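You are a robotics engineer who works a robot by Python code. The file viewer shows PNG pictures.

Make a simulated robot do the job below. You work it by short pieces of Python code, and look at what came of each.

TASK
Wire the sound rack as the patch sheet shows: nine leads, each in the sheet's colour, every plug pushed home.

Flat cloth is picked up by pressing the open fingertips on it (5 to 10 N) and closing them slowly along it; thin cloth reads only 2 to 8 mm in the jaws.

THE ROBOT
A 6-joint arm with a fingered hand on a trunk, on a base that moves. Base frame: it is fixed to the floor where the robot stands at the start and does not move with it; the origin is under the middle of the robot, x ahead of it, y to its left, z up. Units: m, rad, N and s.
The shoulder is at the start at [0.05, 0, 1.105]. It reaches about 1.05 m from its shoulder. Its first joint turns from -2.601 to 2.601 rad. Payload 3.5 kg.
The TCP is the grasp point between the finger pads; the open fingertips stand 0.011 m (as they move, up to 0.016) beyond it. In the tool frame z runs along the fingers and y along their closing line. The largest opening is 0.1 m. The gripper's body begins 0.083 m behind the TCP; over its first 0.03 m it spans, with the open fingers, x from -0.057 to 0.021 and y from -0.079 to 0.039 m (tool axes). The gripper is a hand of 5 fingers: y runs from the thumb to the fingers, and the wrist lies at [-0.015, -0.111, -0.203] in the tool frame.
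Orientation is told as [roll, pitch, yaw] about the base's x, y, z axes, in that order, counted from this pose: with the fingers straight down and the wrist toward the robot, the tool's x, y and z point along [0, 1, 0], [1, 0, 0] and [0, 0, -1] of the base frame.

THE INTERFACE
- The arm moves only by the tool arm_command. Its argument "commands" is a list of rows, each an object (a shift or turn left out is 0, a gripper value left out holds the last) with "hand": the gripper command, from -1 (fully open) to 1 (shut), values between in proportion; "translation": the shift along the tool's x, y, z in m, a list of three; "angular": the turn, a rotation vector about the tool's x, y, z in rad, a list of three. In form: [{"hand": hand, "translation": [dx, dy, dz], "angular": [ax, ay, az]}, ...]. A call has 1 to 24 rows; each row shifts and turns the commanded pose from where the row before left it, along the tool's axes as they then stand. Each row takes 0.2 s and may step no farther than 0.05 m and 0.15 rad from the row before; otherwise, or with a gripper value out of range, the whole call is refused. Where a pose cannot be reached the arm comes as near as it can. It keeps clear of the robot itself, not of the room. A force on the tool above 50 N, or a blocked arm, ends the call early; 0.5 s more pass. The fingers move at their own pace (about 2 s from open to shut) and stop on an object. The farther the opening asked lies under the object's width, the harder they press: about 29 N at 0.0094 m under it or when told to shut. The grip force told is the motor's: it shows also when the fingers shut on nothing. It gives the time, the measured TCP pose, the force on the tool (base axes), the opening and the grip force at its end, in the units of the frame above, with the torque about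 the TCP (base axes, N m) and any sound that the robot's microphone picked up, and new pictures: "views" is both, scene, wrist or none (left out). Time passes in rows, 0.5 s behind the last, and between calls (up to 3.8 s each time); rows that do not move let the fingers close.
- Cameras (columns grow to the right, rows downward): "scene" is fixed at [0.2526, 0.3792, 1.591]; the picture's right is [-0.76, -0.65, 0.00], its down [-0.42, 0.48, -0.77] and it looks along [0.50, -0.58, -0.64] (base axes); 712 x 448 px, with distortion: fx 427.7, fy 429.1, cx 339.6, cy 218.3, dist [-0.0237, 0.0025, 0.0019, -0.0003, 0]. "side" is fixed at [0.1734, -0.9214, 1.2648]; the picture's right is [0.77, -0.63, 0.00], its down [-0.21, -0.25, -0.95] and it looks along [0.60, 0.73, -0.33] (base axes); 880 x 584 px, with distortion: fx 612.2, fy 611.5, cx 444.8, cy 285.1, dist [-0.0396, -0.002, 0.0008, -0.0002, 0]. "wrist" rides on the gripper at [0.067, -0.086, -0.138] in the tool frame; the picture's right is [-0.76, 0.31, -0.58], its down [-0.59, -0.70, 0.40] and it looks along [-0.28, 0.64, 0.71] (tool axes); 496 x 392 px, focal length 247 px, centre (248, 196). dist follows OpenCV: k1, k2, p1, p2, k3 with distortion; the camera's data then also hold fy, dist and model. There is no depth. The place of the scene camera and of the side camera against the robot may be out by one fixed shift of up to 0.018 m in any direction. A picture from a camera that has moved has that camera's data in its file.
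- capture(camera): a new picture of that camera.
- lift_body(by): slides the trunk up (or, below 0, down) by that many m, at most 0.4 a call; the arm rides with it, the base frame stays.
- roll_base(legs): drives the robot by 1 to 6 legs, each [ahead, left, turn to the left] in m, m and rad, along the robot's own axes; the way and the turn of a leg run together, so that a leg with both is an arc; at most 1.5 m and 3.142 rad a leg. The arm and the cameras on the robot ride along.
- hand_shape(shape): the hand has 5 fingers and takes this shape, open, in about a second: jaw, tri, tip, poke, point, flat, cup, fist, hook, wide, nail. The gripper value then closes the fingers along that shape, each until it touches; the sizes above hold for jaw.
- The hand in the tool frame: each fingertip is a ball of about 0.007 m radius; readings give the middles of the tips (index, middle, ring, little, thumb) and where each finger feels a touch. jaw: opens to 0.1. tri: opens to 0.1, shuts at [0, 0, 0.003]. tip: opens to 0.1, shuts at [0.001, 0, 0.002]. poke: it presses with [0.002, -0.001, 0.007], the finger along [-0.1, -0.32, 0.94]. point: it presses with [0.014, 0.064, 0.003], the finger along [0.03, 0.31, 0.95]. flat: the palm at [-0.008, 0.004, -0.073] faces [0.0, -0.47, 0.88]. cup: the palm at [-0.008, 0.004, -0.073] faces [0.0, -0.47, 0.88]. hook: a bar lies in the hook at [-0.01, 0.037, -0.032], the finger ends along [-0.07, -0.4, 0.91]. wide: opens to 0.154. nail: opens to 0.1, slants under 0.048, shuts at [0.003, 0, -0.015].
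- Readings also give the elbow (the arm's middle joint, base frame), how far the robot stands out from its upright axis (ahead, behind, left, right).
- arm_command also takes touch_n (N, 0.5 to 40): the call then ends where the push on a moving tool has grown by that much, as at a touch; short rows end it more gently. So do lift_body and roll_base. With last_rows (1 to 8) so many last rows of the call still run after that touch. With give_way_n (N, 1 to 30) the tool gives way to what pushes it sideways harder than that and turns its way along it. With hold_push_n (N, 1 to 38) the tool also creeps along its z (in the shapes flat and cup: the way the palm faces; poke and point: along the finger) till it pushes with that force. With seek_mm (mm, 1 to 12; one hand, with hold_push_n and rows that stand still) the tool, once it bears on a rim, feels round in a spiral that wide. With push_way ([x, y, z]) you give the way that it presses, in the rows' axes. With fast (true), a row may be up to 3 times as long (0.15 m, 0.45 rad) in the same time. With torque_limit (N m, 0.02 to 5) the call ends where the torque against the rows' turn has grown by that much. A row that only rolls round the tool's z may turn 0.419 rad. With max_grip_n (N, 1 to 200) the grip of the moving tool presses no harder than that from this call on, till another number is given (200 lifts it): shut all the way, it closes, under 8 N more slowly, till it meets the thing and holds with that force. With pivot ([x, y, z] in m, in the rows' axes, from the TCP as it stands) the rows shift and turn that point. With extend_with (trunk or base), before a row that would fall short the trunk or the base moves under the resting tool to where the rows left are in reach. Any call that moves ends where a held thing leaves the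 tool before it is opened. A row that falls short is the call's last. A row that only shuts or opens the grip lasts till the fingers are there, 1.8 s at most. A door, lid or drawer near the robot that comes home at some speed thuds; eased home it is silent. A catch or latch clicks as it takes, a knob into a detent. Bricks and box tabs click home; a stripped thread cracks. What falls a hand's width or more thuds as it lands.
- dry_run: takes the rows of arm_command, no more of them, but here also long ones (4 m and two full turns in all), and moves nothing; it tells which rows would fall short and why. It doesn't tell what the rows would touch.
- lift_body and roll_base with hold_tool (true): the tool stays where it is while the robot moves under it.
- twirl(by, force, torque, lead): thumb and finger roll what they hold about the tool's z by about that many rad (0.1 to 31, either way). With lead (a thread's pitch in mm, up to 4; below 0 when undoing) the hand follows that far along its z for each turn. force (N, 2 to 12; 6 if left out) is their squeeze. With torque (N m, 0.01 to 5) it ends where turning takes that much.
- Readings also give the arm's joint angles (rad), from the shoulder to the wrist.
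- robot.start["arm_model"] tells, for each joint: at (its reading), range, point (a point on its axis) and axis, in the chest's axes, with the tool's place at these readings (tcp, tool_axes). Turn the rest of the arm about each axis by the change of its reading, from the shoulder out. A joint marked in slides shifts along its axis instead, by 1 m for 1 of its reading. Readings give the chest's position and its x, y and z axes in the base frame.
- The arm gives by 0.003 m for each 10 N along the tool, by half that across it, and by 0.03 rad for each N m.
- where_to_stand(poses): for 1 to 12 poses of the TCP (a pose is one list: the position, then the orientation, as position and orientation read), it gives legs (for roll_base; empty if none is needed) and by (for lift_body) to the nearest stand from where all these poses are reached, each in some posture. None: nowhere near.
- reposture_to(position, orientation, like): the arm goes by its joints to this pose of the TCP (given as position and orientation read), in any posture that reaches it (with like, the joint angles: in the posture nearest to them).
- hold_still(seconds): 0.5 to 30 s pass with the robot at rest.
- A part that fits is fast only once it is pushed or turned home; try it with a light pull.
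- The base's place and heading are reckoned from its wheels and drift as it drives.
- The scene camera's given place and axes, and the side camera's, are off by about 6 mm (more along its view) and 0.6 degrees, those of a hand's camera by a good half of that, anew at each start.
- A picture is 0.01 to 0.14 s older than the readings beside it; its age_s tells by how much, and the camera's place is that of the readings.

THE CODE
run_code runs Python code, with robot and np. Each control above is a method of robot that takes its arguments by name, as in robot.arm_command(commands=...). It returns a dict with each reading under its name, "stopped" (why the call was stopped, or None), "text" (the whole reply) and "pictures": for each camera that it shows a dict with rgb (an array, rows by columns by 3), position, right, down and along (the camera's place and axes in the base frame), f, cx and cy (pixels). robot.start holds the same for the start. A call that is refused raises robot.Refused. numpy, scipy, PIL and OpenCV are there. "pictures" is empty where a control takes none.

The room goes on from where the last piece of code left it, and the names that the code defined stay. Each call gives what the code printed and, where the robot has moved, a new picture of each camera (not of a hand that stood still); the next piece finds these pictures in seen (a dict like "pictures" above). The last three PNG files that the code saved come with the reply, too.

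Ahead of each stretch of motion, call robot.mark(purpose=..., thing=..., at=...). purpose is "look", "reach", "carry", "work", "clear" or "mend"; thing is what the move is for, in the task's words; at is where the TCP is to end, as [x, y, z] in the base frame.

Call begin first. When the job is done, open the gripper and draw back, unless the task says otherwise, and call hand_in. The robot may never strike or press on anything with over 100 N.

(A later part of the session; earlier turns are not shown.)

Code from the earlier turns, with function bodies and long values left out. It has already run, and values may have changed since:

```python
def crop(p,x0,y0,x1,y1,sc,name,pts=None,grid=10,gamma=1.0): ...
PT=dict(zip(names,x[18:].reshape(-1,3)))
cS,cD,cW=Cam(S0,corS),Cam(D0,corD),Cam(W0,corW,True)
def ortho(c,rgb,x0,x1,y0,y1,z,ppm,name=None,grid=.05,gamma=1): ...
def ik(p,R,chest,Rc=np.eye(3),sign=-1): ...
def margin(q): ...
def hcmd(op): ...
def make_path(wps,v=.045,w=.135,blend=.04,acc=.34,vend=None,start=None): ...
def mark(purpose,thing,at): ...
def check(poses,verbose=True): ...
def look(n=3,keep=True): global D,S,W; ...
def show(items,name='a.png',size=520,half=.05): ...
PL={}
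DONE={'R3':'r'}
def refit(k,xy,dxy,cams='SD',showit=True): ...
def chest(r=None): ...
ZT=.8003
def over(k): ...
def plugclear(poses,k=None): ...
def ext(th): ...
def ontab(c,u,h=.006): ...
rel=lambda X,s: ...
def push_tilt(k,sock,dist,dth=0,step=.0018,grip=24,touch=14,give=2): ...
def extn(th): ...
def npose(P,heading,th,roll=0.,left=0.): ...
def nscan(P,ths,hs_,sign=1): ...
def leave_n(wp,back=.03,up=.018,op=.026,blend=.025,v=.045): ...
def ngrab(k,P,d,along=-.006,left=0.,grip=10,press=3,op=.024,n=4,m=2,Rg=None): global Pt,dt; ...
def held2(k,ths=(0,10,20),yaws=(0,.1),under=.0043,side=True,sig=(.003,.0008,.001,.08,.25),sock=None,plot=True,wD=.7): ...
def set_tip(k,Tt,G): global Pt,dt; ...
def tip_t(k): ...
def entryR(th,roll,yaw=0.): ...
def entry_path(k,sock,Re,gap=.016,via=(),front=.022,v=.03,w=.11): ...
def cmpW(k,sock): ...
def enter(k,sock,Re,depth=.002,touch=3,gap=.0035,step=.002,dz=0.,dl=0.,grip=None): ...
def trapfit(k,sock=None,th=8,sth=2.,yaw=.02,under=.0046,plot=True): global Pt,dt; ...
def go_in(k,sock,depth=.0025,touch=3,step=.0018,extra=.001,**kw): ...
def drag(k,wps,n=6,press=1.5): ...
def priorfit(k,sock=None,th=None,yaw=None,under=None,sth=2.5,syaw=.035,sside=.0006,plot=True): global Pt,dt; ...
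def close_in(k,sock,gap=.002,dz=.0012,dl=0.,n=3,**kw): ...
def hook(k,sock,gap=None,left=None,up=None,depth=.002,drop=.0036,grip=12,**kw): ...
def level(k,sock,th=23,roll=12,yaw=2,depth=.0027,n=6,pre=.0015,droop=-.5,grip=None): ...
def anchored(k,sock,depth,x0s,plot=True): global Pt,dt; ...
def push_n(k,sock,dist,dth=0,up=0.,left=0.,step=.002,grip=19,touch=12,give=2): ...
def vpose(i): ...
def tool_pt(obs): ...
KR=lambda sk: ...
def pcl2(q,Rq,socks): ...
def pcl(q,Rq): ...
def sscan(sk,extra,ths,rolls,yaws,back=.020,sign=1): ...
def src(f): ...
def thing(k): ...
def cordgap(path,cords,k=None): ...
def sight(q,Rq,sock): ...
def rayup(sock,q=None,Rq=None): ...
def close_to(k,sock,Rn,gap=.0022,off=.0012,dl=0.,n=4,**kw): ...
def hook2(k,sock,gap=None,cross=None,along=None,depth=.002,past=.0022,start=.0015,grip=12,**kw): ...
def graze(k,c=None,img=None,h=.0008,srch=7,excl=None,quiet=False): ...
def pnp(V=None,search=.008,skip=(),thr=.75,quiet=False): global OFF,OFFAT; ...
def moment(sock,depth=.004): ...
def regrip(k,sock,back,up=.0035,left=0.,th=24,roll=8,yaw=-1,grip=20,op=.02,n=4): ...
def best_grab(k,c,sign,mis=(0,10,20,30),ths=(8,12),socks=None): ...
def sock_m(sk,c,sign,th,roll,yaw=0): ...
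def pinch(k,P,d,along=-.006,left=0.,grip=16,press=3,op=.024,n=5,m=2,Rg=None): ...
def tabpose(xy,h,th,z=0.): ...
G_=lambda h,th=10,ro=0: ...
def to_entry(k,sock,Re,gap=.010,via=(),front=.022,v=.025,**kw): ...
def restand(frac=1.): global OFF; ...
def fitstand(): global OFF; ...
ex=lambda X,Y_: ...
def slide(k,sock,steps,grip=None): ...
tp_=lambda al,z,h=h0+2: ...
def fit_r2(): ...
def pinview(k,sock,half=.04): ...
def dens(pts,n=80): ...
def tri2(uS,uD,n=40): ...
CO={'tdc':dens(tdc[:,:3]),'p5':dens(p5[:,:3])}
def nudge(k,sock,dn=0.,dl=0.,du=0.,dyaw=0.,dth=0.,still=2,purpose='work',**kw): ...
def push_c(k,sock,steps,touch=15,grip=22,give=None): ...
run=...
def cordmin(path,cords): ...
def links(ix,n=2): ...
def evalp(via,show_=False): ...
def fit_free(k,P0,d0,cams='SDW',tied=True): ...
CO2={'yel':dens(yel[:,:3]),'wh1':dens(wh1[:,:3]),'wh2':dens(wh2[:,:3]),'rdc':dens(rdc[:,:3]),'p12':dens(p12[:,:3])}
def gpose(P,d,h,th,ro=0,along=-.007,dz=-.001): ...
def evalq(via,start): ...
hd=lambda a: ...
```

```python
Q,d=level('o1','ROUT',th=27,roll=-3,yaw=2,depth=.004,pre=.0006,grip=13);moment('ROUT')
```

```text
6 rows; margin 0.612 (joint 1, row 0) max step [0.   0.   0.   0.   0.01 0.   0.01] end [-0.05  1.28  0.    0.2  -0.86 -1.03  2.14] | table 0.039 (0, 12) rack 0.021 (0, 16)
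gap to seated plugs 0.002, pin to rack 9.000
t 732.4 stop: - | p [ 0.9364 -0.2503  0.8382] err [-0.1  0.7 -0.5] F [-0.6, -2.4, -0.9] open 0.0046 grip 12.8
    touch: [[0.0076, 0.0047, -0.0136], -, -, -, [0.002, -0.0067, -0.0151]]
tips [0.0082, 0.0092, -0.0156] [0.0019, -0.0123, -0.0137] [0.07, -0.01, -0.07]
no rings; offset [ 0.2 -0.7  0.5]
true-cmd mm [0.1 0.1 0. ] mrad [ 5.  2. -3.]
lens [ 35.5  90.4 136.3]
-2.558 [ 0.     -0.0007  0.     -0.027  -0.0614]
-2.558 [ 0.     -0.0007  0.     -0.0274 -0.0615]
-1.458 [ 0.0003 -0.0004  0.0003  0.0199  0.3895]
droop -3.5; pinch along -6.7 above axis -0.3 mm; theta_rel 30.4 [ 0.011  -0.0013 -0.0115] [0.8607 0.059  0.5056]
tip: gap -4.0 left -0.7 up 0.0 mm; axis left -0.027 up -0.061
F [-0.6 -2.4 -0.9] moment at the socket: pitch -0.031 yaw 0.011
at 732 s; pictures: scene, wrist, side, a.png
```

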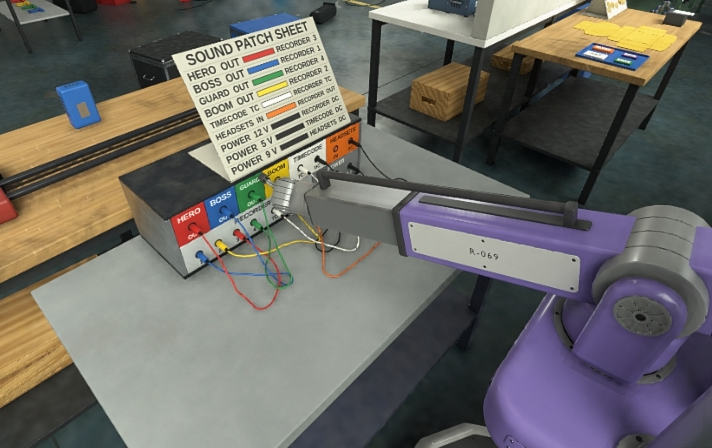

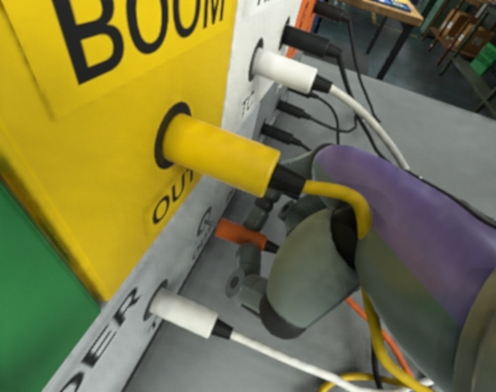

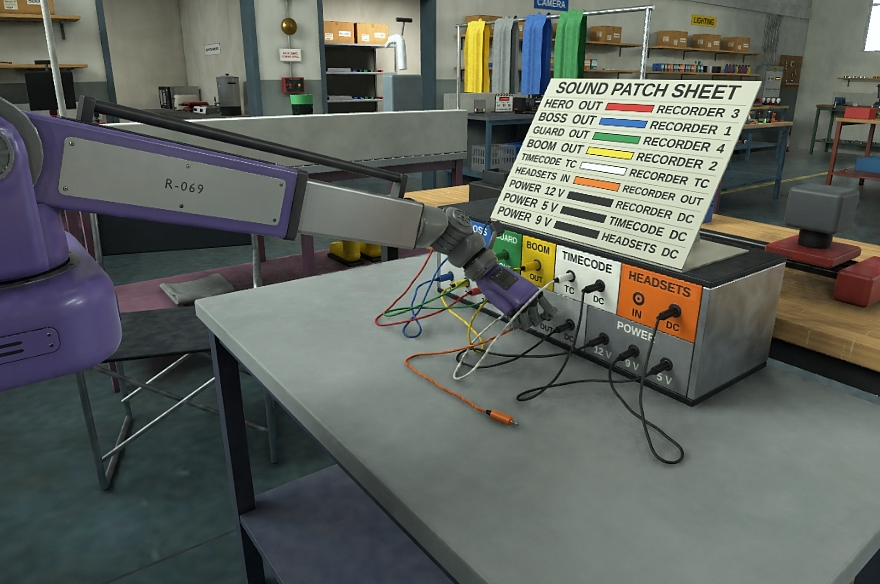

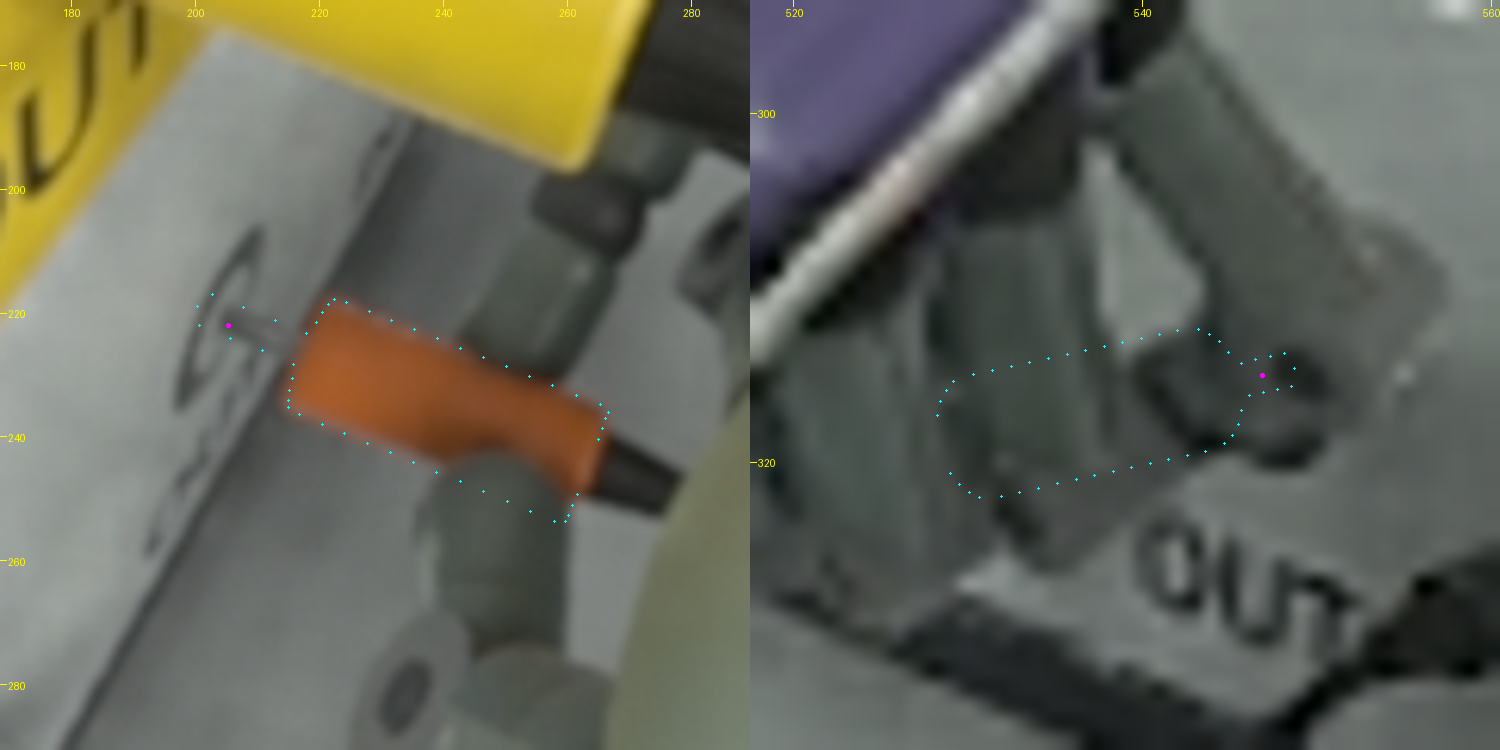

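```python
r=push_n('o1','ROUT',.018,dth=3.5,up=-.0005,left=-.0003,touch=18,grip=21,give=1.5);moment('ROUT')
```

```text
1 rows; margin 0.606 (joint 3, row 0) max step [0.   0.01 0.   0.01 0.04 0.05 0.06] end [-0.05  1.27  0.    0.21 -0.9  -0.99  2.2 ] | table 0.045 (0, 12) rack 0.007 (0, 0)
t 734.7 stop: - | p [ 0.9511 -0.2506  0.8388] err [-4.   1.5  0.6] F [-14.4, 0.4, -2.8] open 0.0044 grip 21.0
    touch: [[0.0044, 0.0054, -0.0145], -, -, -, [0.0002, -0.0069, -0.0146]]
    heard: snap
tips [0.0034, 0.0095, -0.0158] [0.0005, -0.0115, -0.0153] [-0.04, -0.43, -0.02]
no rings; offset [ 0.2 -0.7  0.5]
true-cmd mm [-3.8  0.8  1.1] mrad [-2. -6.  0.]
fingertip back/left/up from the socket [ 20.1 -10.5   3.1]
fingertip back/left/up from the socket [23.1 10.2  0.1]
lens [ 31.4  91.7 135.5] theta 30.8
F [-14.4   0.4  -2.8] moment at the socket: pitch -0.303 yaw -0.039
at 735 s; pictures: scene, wrist, side, a.png
```

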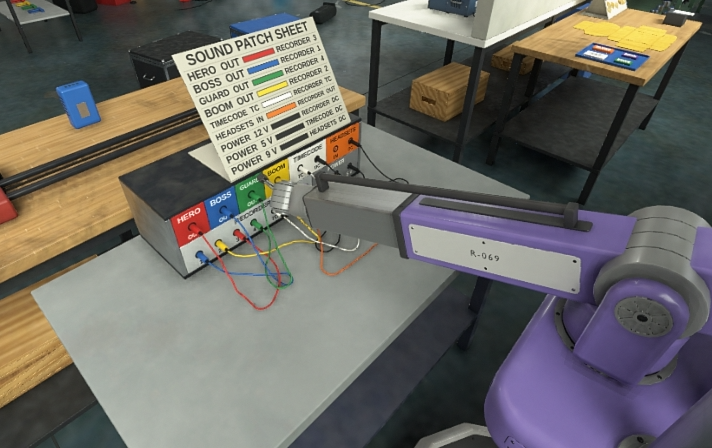

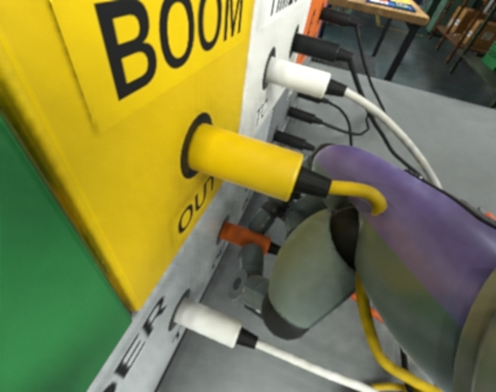

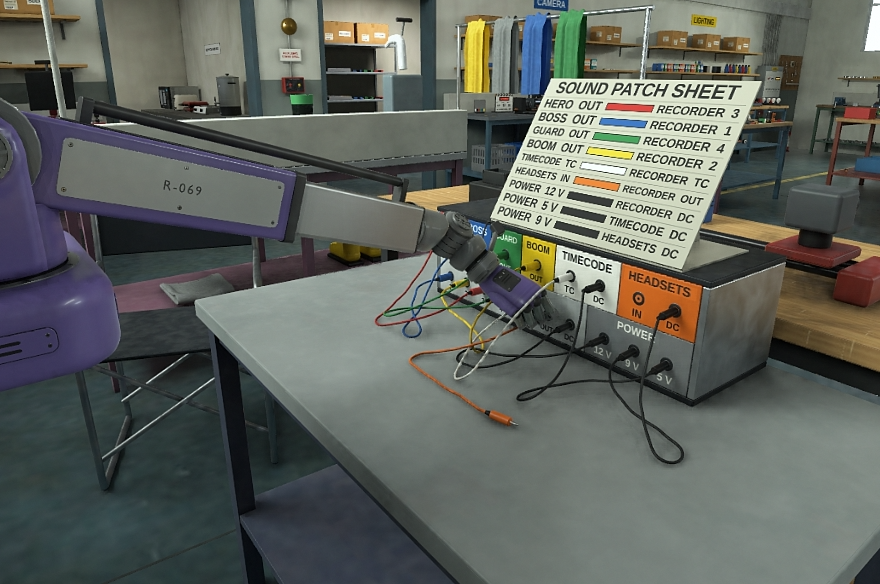

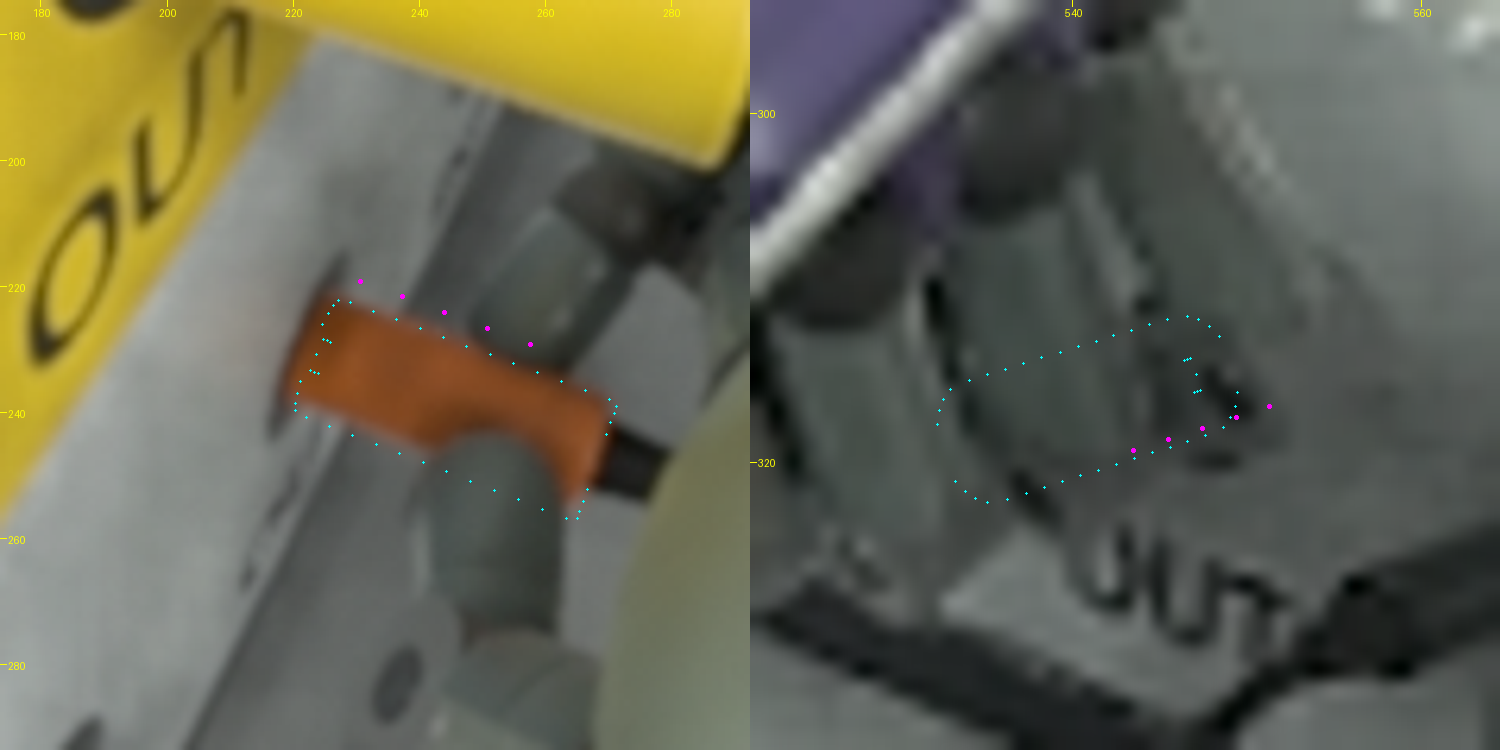

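```python
DONE['ROUT']='o'
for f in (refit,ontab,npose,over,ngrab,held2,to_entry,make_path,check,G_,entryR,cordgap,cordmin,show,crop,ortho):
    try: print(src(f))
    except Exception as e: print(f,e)
print(PL['o2'],PT['HIN'],PT['ROUT'])
```

```text
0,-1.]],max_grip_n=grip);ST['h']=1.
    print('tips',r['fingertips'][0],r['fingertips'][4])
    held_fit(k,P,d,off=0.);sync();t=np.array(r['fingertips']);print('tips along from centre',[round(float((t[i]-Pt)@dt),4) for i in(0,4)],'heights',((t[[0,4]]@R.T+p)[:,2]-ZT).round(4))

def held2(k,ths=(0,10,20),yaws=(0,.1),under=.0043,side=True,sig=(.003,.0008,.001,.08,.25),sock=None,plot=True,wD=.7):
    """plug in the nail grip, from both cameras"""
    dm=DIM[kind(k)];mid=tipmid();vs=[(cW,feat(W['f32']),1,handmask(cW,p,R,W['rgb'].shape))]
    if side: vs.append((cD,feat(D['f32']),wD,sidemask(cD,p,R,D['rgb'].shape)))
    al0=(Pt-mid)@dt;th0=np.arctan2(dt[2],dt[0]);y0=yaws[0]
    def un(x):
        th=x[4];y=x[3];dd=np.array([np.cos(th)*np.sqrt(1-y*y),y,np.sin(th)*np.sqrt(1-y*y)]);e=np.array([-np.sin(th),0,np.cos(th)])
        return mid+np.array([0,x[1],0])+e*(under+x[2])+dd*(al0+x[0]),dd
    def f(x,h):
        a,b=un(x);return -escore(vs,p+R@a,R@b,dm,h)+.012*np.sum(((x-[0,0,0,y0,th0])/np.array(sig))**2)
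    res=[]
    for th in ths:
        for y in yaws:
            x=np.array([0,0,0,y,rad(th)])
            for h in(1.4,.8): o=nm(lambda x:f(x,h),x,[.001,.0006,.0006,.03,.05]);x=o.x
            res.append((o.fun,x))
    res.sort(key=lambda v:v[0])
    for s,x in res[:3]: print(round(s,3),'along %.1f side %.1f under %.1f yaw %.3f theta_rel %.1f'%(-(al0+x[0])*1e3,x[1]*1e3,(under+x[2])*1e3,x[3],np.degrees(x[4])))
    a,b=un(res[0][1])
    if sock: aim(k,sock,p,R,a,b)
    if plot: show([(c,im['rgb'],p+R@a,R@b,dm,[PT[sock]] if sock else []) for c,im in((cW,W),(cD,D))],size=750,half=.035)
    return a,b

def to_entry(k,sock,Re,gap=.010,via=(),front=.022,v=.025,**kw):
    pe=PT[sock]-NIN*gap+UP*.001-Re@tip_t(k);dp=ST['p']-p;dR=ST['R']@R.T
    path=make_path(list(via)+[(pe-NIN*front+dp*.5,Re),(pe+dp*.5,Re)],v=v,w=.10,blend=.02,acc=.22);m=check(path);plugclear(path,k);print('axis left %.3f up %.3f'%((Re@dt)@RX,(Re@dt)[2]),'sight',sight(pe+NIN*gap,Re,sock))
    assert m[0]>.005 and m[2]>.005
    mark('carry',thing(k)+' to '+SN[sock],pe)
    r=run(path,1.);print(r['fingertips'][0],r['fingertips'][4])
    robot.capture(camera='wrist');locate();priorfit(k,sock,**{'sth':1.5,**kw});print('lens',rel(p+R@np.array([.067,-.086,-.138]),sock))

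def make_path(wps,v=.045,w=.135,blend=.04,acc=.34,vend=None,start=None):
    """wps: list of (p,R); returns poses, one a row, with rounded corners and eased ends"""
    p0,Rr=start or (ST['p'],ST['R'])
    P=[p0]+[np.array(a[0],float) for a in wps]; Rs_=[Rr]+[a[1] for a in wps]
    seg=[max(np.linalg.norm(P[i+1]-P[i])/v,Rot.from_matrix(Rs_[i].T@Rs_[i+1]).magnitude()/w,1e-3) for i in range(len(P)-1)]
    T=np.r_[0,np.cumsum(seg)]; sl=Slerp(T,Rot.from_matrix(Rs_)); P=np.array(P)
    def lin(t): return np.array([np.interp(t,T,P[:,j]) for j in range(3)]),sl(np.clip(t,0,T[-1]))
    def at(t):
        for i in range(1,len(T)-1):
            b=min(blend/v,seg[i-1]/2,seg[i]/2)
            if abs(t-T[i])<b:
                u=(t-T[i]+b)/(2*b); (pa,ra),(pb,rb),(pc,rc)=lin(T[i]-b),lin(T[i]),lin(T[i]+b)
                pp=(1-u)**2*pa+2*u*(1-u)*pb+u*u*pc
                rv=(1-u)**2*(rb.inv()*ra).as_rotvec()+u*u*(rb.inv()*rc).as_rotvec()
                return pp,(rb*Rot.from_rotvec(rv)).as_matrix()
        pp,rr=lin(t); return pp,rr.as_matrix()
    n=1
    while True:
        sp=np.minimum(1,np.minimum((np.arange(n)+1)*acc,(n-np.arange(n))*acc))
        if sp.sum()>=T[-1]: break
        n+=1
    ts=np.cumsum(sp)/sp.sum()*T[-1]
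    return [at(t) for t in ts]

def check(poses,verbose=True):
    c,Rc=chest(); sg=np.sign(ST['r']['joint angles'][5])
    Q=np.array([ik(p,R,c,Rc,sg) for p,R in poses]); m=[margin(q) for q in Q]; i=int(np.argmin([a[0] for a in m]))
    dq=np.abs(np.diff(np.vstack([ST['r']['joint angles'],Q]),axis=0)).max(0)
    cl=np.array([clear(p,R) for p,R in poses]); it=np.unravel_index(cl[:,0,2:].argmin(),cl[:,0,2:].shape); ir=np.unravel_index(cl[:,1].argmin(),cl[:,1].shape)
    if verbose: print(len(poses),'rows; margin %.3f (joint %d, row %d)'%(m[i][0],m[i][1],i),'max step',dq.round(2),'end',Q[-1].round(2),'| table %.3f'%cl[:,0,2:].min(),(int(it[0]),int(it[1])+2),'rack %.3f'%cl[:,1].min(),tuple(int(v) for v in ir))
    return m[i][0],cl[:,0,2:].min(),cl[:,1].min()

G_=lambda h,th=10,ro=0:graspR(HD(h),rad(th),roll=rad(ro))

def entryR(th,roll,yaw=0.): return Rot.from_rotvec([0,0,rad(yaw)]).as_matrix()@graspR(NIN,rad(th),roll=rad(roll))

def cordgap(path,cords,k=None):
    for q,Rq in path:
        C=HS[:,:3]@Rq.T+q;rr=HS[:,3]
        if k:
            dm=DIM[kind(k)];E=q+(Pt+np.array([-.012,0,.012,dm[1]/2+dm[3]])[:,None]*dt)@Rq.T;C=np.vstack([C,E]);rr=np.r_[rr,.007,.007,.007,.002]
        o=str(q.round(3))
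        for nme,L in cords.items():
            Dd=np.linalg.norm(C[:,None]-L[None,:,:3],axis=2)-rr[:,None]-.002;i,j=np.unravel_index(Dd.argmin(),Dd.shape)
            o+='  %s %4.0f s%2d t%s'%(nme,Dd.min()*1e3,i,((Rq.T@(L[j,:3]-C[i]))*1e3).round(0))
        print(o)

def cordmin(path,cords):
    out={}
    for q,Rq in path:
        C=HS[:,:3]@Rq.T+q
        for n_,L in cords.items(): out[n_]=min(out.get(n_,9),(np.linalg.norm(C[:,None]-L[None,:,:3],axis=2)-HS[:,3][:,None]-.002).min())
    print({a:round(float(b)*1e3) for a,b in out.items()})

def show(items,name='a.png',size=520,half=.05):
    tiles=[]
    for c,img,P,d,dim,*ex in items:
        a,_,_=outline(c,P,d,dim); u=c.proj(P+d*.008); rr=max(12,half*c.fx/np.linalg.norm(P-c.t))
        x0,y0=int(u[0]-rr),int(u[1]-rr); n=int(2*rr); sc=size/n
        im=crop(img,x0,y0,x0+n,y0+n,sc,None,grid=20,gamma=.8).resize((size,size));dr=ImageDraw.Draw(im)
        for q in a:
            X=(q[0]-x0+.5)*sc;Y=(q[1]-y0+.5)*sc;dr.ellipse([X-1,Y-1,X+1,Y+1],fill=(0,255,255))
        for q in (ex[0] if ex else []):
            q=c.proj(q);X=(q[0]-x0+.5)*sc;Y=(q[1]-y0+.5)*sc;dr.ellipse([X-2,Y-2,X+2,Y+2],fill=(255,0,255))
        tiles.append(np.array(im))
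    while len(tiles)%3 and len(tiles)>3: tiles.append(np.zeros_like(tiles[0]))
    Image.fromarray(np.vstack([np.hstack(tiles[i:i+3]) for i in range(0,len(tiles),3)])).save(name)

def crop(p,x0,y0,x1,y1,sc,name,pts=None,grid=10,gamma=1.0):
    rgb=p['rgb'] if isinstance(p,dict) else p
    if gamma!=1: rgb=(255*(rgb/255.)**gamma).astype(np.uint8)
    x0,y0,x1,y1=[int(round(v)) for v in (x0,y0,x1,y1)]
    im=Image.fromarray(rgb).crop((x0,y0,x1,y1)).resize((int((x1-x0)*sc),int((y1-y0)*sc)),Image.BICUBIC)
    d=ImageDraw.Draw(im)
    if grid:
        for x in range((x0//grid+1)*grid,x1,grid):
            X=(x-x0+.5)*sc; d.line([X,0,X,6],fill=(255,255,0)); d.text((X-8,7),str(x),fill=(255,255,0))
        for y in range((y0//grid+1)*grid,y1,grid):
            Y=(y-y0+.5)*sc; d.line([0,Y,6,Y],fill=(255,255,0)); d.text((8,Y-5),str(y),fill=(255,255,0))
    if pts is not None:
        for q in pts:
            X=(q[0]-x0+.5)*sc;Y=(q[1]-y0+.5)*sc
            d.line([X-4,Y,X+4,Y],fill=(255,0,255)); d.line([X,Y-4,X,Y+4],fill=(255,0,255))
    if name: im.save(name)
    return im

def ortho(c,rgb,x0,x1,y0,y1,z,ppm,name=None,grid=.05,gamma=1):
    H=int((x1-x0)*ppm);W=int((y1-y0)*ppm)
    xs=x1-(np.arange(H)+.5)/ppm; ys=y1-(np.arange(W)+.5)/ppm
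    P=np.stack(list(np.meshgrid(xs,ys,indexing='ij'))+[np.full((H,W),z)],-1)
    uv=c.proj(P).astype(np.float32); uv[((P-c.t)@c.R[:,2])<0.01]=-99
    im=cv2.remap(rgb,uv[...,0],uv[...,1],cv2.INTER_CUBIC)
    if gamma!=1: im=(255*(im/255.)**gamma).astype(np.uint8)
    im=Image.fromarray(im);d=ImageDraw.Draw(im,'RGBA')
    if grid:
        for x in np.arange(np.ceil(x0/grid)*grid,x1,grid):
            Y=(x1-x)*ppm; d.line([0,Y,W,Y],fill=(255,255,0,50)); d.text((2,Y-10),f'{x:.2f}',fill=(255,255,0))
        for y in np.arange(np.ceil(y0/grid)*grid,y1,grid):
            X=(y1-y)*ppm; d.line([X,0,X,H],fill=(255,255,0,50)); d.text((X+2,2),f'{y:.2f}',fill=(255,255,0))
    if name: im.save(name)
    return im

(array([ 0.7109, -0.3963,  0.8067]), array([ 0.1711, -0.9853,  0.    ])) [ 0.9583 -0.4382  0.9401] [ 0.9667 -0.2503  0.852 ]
at 735 s; pictures: none, as the robot has not moved
```

```python
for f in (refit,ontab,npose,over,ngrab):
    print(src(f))
look()
crop(D,380,280,700,470,4.6,'a.png',grid=20)
ortho(cD,D['rgb'],.58,1.0,-.62,-.12,ZT+.004,2400,'b.png')
```

```text
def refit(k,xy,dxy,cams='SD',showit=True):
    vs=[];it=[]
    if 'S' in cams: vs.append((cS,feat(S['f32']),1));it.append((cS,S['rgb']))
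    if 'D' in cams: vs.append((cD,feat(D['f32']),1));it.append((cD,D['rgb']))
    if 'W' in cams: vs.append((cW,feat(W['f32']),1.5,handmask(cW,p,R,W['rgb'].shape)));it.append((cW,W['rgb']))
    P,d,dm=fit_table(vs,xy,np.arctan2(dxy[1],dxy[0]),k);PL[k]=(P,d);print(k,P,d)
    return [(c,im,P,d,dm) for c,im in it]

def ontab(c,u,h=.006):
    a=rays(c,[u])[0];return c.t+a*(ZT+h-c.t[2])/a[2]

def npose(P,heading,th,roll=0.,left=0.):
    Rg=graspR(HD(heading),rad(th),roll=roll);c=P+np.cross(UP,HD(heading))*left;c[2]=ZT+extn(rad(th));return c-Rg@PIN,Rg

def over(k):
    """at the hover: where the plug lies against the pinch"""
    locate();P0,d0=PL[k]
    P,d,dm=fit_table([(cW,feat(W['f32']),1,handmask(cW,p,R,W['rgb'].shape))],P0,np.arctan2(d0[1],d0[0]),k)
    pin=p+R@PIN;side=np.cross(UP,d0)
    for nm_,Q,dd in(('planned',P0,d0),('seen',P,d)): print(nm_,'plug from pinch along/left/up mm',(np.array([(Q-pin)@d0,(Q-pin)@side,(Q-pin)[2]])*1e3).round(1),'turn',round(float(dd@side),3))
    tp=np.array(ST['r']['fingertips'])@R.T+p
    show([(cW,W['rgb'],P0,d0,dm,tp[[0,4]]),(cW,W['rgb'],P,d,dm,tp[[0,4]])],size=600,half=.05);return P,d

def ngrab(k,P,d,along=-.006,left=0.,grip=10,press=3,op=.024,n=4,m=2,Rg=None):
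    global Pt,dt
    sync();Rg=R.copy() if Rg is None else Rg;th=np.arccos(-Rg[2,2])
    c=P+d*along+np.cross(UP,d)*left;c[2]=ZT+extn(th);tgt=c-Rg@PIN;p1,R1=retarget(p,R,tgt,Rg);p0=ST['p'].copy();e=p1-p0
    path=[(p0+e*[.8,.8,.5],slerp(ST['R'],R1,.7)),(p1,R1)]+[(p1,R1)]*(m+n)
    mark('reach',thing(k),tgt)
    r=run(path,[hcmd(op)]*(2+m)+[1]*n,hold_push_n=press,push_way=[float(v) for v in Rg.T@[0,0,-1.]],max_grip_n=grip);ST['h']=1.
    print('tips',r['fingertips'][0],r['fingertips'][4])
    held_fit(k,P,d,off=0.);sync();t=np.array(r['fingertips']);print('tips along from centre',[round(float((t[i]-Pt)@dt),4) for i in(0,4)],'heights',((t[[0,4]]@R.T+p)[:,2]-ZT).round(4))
at 735 s; pictures: a.png, b.png
```

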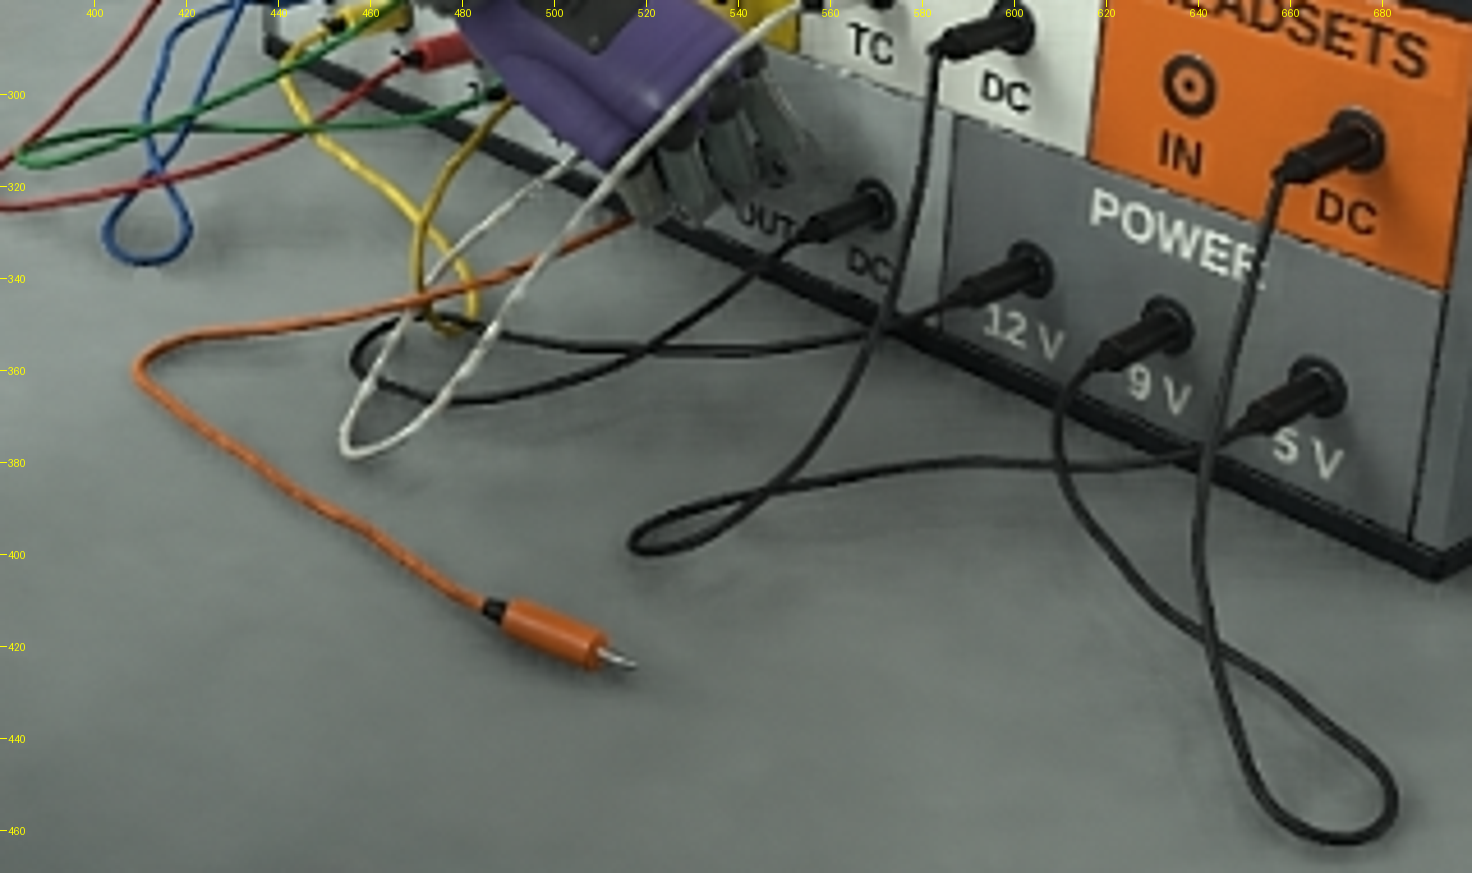

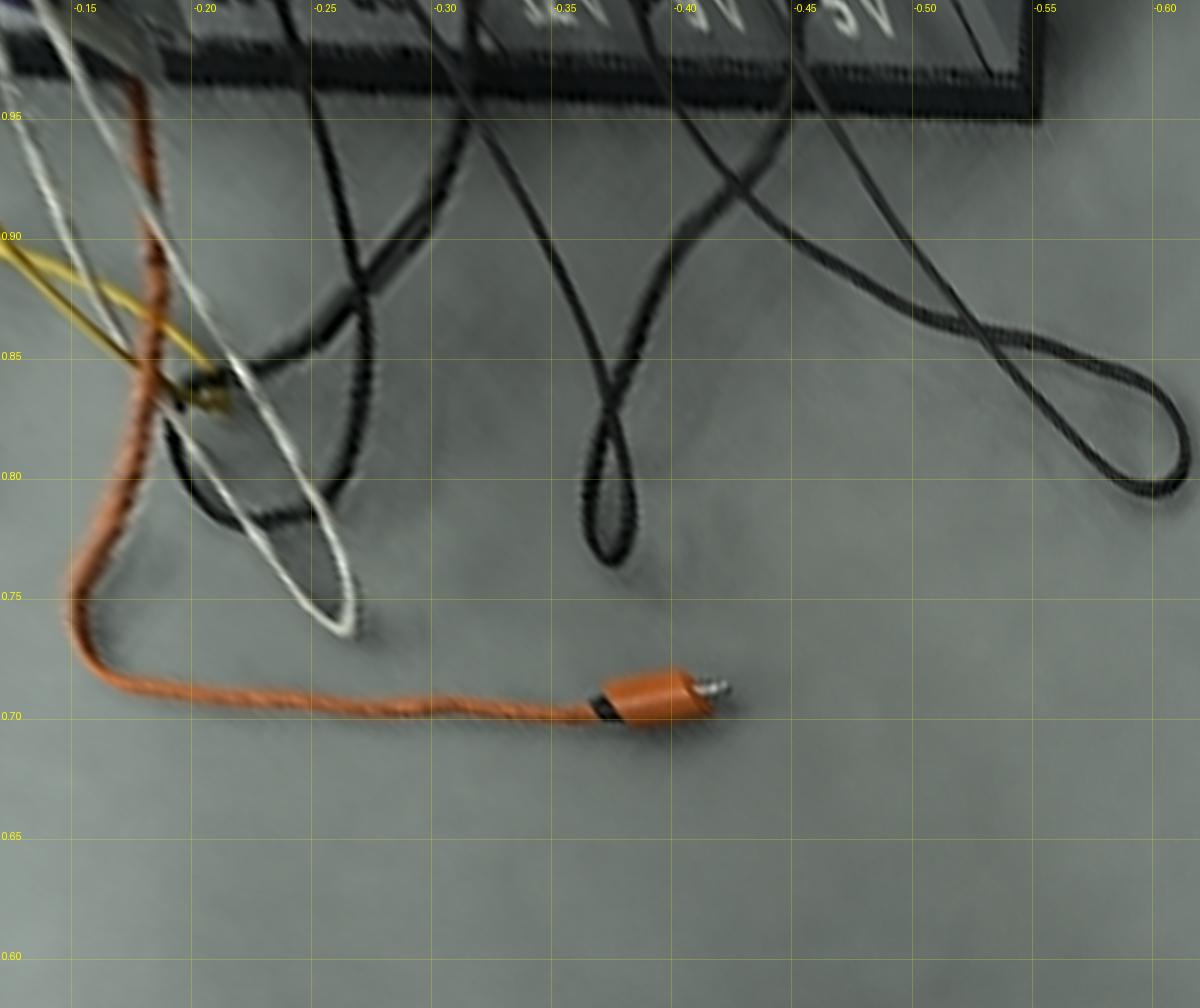

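```python
it=refit('o2',(.709,-.396),(.17,-.98),'D');show(it,size=700)
P,d=PL['o2'];print(np.degrees(np.arctan2(d[1],d[0])))
for th in (8,12,16,20):
    o=''
    for hh in (-55,-60,-65,-70,-75,-80):
        pg,Rg=npose(P-d*.0065,hh,th);m=margin(ik(pg,Rg,*chest(),-1));o+=' | %d: %.2f j%d'%(hh,m[0],m[1])
    print(th,o)
sscan('HIN',[],(18,21,24,27),(0,5,10),(0,3),sign=-1)
print(CO.keys(),CO2.keys())
```

```text
o2 [ 0.7062 -0.3973  0.8067] [ 0.1738 -0.9848  0.    ]
-79.99154520397443
8  | -55: 0.39 j5 | -60: 0.35 j5 | -65: 0.31 j5 | -70: 0.27 j5 | -75: 0.24 j5 | -80: 0.20 j5
12  | -55: 0.43 j5 | -60: 0.38 j5 | -65: 0.34 j5 | -70: 0.30 j5 | -75: 0.26 j6 | -80: 0.19 j6
16  | -55: 0.45 j6 | -60: 0.39 j6 | -65: 0.33 j6 | -70: 0.27 j6 | -75: 0.20 j6 | -80: 0.14 j6
20  | -55: 0.39 j6 | -60: 0.33 j6 | -65: 0.27 j6 | -70: 0.21 j6 | -75: 0.15 j6 | -80: 0.09 j6
HIN with []
y  0 t 18  |r  0 m 0.50 rack 13 pl 17 HDC / 3 |r  5 m 0.48 rack 13 pl 13 HDC / 3 |r 10 m 0.47 rack 13 pl  9 HDC / 3
y  0 t 21  |r  0 m 0.54 rack 14 pl 16 HDC / 3 |r  5 m 0.53 rack 14 pl 12 HDC / 3 |r 10 m 0.51 rack 14 pl  9 HDC / 3
y  0 t 24  |r  0 m 0.58 rack 14 pl 16 HDC / 3 |r  5 m 0.57 rack 14 pl 12 HDC / 3 |r 10 m 0.55 rack 14 pl  9 HDC / 3
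y  0 t 27  |r  0 m 0.62 rack 15 pl 16 HDC / 3 |r  5 m 0.61 rack 15 pl 12 HDC / 3 |r 10 m 0.59 rack 15 pl  8 HDC / 3
y  3 t 18  |r  0 m 0.52 rack 14 pl 16 HDC / 3 |r  5 m 0.50 rack 14 pl 12 HDC / 3 |r 10 m 0.48 rack 14 pl  9 HDC / 3
y  3 t 21  |r  0 m 0.56 rack 15 pl 16 HDC / 3 |r  5 m 0.55 rack 15 pl 12 HDC / 3 |r 10 m 0.53 rack 15 pl  8 HDC / 3
y  3 t 24  |r  0 m 0.60 rack 16 pl 16 HDC / 3 |r  5 m 0.59 rack 16 pl 12 HDC / 3 |r 10 m 0.57 rack 16 pl  8 HDC / 3
y  3 t 27  |r  0 m 0.64 rack 16 pl 15 HDC / 3 |r  5 m 0.62 rack 16 pl 11 HDC / 3 |r 10 m 0.61 rack 16 pl  8 HDC / 3
dict_keys(['tdc', 'p5']) dict_keys(['yel', 'wh1', 'wh2', 'rdc', 'p12'])
at 735 s; pictures: a.png
```

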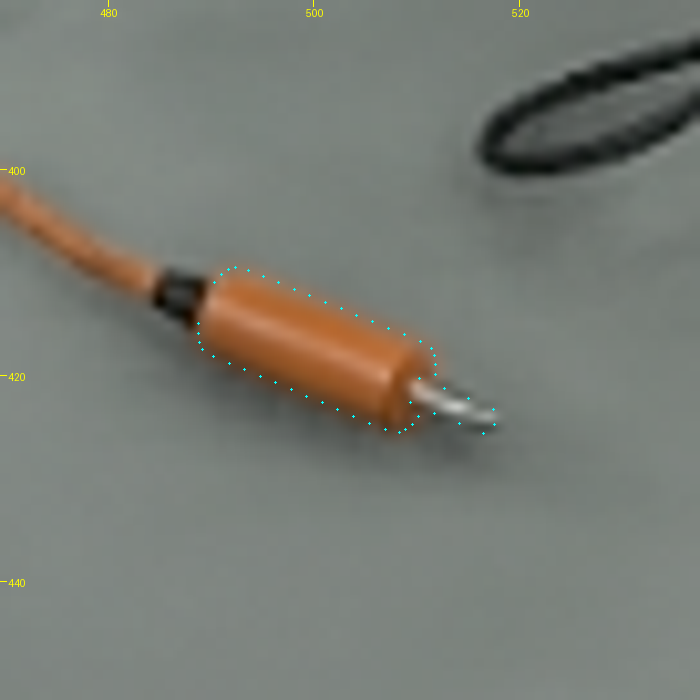

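```python
pg,Rg=npose(P-d*.0065,-79,12);hov=pg+[0,0,.015]
Re=entryR(28,-3,2)
wps=[(np.array([.90,-.249,.850]),Re),(np.array([.872,-.25,.873]),entryR(26,-3,1.5)),(np.array([.85,-.255,.895]),entryR(25,-2,0)),(np.array([.812,-.262,.945]),G_(-6,22,0)),(np.array([.735,-.34,.925]),G_(-52,14,0)),(hov+[0,0,.045],G_(-76,12,0)),(hov,Rg)]
path=leave_n(wps,back=.022,up=.004,blend=.02,v=.04)
cordgap(path[2:],{**CO,'wh1':CO2['wh1'],'wh2':CO2['wh2']})
for q,Rq in path[:8]: print(q.round(4),pcl2(q,Rq,[s for s in DONE if s!='ROUT']),pcl2(q,Rq,['ROUT']))
```

```text
18 rows; margin 0.180 (joint 5, row 14) max step [0.04 0.05 0.   0.03 0.05 0.09 0.09] end [ 0.24  1.27  0.    0.19 -0.43 -1.8   2.79] | table 0.019 (17, 12) rack 0.022 (0, 0)
gap to seated plugs 0.066, pin to rack 9.000
[ 0.95  -0.251  0.839]  tdc   77 s 9 t[ 26.  85. -15.]  p5  129 s11 t[-96.  96.  38.]  wh1   18 s10 t[ -4.  19. -24.]  wh2   14 s12 t[-12. -24.  -3.]
[ 0.941 -0.251  0.841]  tdc   78 s 5 t[ 22.  88. -11.]  p5  126 s11 t[-89.  96.  44.]  wh1   12 s10 t[ -5.  18. -17.]  wh2   11 s12 t[ -4. -24.   4.]
[ 0.921 -0.25   0.845]  tdc   79 s 3 t[ 21.  81. -33.]  p5  121 s 8 t[-77. 103.  24.]  wh1    4 s 9 t[-2. 16. -6.]  wh2   13 s12 t[ -5. -22.  13.]
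[ 0.894 -0.249  0.855]  tdc   78 s 3 t[28. 84. -9.]  p5  116 s 7 t[-74.  94.  42.]  wh1    5 s 4 t[-2. 14. -5.]  wh2   25 s12 t[ -6. -22.  31.]
[ 0.864 -0.252  0.881]  tdc   83 s 3 t[42. 80. 27.]  p5  124 s 6 t[-73.  81.  80.]  wh1    1 s 3 t[ 3.  0. 12.]  wh2   56 s12 t[ -9. -25.  64.]
[ 0.838 -0.257  0.91 ]  tdc   99 s 3 t[58. 71. 62.]  p5  141 s 6 t[-56.  77. 119.]  wh1   29 s 0 t[ 5. 24. 31.]  wh2   93 s12 t[-22. -29.  99.]
[ 0.816 -0.262  0.939]  tdc  123 s 3 t[74. 60. 94.]  p5  165 s 2 t[-55.  80. 145.]  wh1   59 s 0 t[17. 16. 65.]  wh2  127 s12 t[-23. -33. 134.]
[ 0.801 -0.273  0.942]  tdc  132 s 2 t[83. 59. 98.]  p5  162 s 0 t[-32.  82. 148.]  wh1   69 s 0 t[20. -2. 76.]  wh2  135 s12 t[-29. -42. 139.]
[ 0.788 -0.286  0.939]  tdc  133 s 0 t[92. 51. 96.]  p5  154 s 0 t[ -9.  62. 152.]  wh1   71 s 1 t[23. -2. 77.]  wh2  137 s12 t[-54. -34. 136.]
[ 0.776 -0.299  0.936]  tdc  133 s 0 t[ 98.  25. 101.]  p5  148 s 0 t[  8.  39. 153.]  wh1   74 s 1 t[ 26. -24.  76.]  wh2  138 s12 t[-57. -42. 133.]
[ 0.763 -0.312  0.932]  tdc  133 s 0 t[ 75.  22. 119.]  p5  145 s 0 t[ 20.  14. 153.]  wh1   75 s12 t[ 29. -26.  79.]  wh2  140 s12 t[-70. -35. 131.]
[ 0.75  -0.324  0.929]  tdc  129 s 0 t[ 49.  19. 128.]  p5  142 s 1 t[ 28.   8. 150.]  wh1   78 s12 t[ 17. -45.  76.]  wh2  141 s12 t[-81. -26. 129.]
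[ 0.738 -0.337  0.925]  tdc  124 s 0 t[ 34.   1. 130.]  p5  138 s 1 t[ 29. -20. 144.]  wh1   83 s12 t[  2. -63.  73.]  wh2  142 s12 t[-88. -25. 124.]
[ 0.727 -0.353  0.907]  tdc  105 s 1 t[ 32.  -2. 111.]  p5  122 s12 t[ 25. -23. 131.]  wh1   82 s12 t[-23. -71.  59.]  wh2  134 s12 t[-97. -34. 105.]
[ 0.718 -0.369  0.884]  tdc   82 s 1 t[ 24. -23.  86.]  p5  101 s12 t[ 13. -45. 104.]  wh1   80 s12 t[-56. -52.  52.]  wh2  128 s12 t[-110.  -39.   80.]
[ 0.708 -0.385  0.861]  tdc   58 s12 t[ 15. -20.  67.]  p5   86 s12 t[ -3. -62.  76.]  wh1   83 s12 t[-76. -52.  30.]  wh2  128 s 8 t[-77. -85.  77.]
[ 0.705 -0.391  0.838]  tdc   38 s12 t[ 11. -27.  42.]  p5   72 s12 t[ -9. -67.  51.]  wh1   79 s25 t[-52. -57.  45.]  wh2  116 s25 t[-96. -53.  62.]
[ 0.705 -0.391  0.818]  tdc   25 s12 t[ 14. -27.  22.]  p5   62 s12 t[ -8. -67.  31.]  wh1   68 s25 t[-50. -55.  26.]  wh2  105 s25 t[-94. -50.  43.]
[ 0.705 -0.391  0.808]  tdc   21 s12 t[ 15. -27.  12.]  p5   58 s12 t[ -7. -67.  21.]  wh1   64 s26 t[-27. -67.  88.]  wh2  100 s25 t[-93. -49.  33.]
[ 0.9527 -0.2517  0.8388] (np.float64(0.005471061142676963), 'BOOM', 15) (np.float64(-0.004796310315225404), 'ROUT', 1)
[ 0.9503 -0.2513  0.8393] (np.float64(0.0062498936811468744), 'RTC', 12) (np.float64(-0.004401945278099363), 'ROUT', 1)
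[ 0.9503 -0.2513  0.8393] (np.float64(0.0062498936811468744), 'RTC', 12) (np.float64(-0.004401945278099363), 'ROUT', 1)
[ 0.9406 -0.2508  0.8411] (np.float64(0.007658990775003215), 'RTC', 12) (np.float64(-0.003996325496585971), 'ROUT', 1)
[ 0.9213 -0.25    0.845 ] (np.float64(0.014989391613984448), 'RTC', 12) (np.float64(0.003617424153179099), 'ROUT', 1)
[ 0.8941 -0.2493  0.8553] (np.float64(0.03848861504325783), 'RTC', 12) (np.float64(0.03023655711235379), 'ROUT', 1)
[ 0.8643 -0.2518  0.8808] (np.float64(0.06681867855607342), 'TTC', 3) (np.float64(0.06708580067146844), 'ROUT', 1)
[ 0.8385 -0.2571  0.9102] (np.float64(0.08293727692049443), 'BOOM', 12) (np.float64(0.10420772267377851), 'ROUT', 1)
at 735 s; pictures: none, as the robot has not moved
```

```python
h1=hcmd(.02);h2=hcmd(.029)
mark('clear',thing('o1'),path[7][0])
r=run(path[:3],[1.,h1,h1],max_grip_n=14)
mark('reach',thing('o2'),hov)
r=run(path[3:],[h1]*5+[h2]*(len(path)-8))
robot.capture(camera='wrist');P2,d2=over('o2')
```

```text
t 735.7 stop: - | p [ 0.9513 -0.2505  0.8394] err [1.  0.7 0.1] F [-0.8, 0.3, -0.8] open 0.0221 grip 0.0
    touch: [-, [-0.0118, 0.0062, -0.0266], -, -, [0.0007, -0.0494, -0.0178]]
t 740.0 stop: - | p [ 0.7061 -0.3895  0.8091] err [1.6 1.5 0.7] F [-0.2, -0.3, -0.6] open 0.029 grip 0.1
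no rings; offset [0. 0. 0.]
true-cmd mm [1.6 1.5 0.7] mrad [-1. -2.  4.]
planned plug from pinch along/left/up mm [  7.7  -1.8 -18. ] turn 0.0
seen plug from pinch along/left/up mm [  8.7  -1.9 -18. ] turn -0.005
at 740 s; pictures: scene, wrist, side, a.png
```

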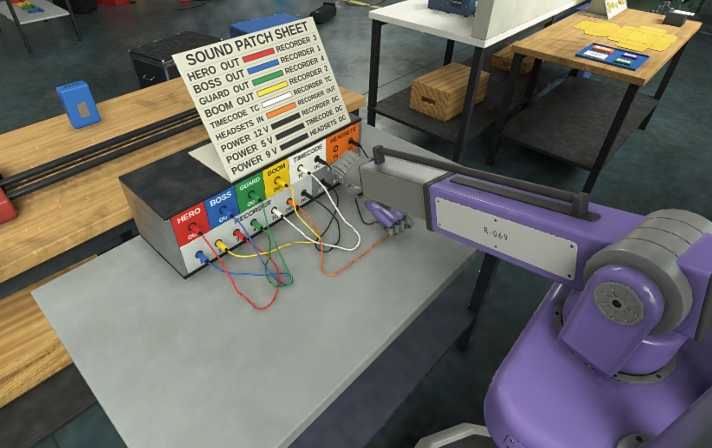

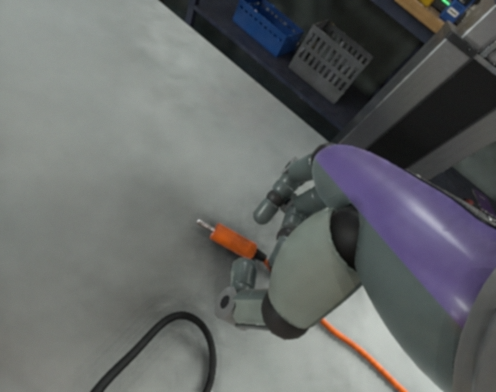

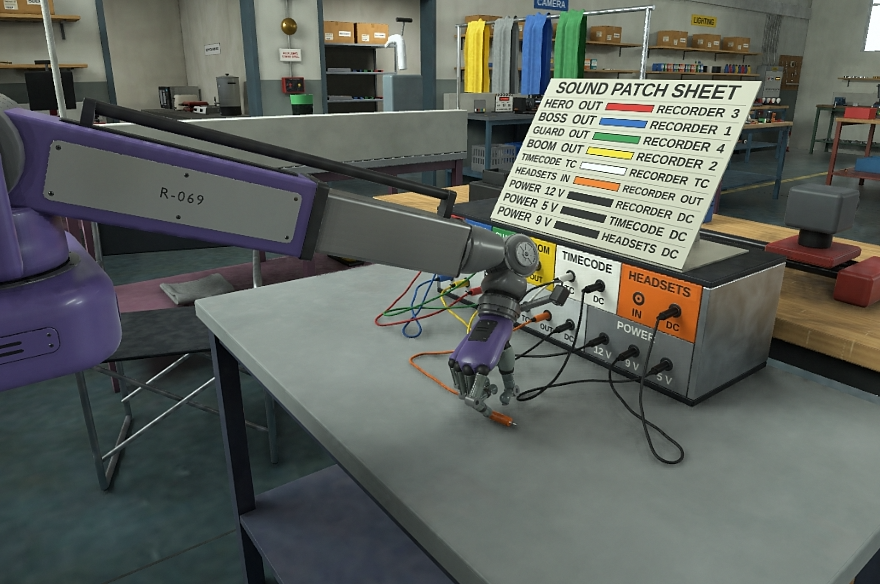

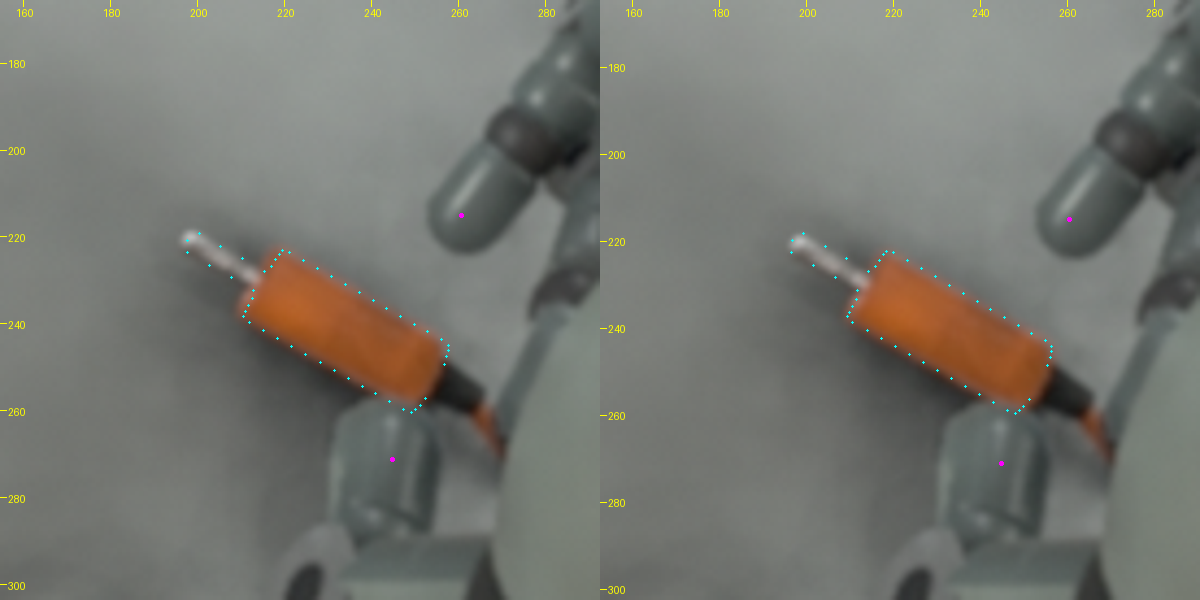

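```python
ngrab('o2',P2,d2,along=-.006,grip=9,press=3.5,op=.027,n=6,m=2)
```

```text
t 742.5 stop: - | p [ 0.7047 -0.3929  0.7921] err [-0.  -0.4 -1.3] F [1.1, 0.1, 2.4] open 0.0066 grip 8.8
    mean force: [0.34, -0.16, 3.42]
    touch: [[0.004, 0.0056, -0.0141], -, -, -, [0.0016, -0.0069, -0.0151]]
tips [0.0044, 0.0099, -0.0159] [0.0027, -0.0119, -0.0161]
no rings; offset [0. 0. 0.]
true-cmd mm [-0.  -0.4 -1.3] mrad [ 0. -1.  0.]
in hand [ 0.0088 -0.0011 -0.013 ] [0.9745 0.0828 0.2085] under the tips by 1.8 mm
tips along from centre [-0.004, -0.0075] heights [0.0082 0.0081]
at 743 s; pictures: scene, wrist, side, a.png
```

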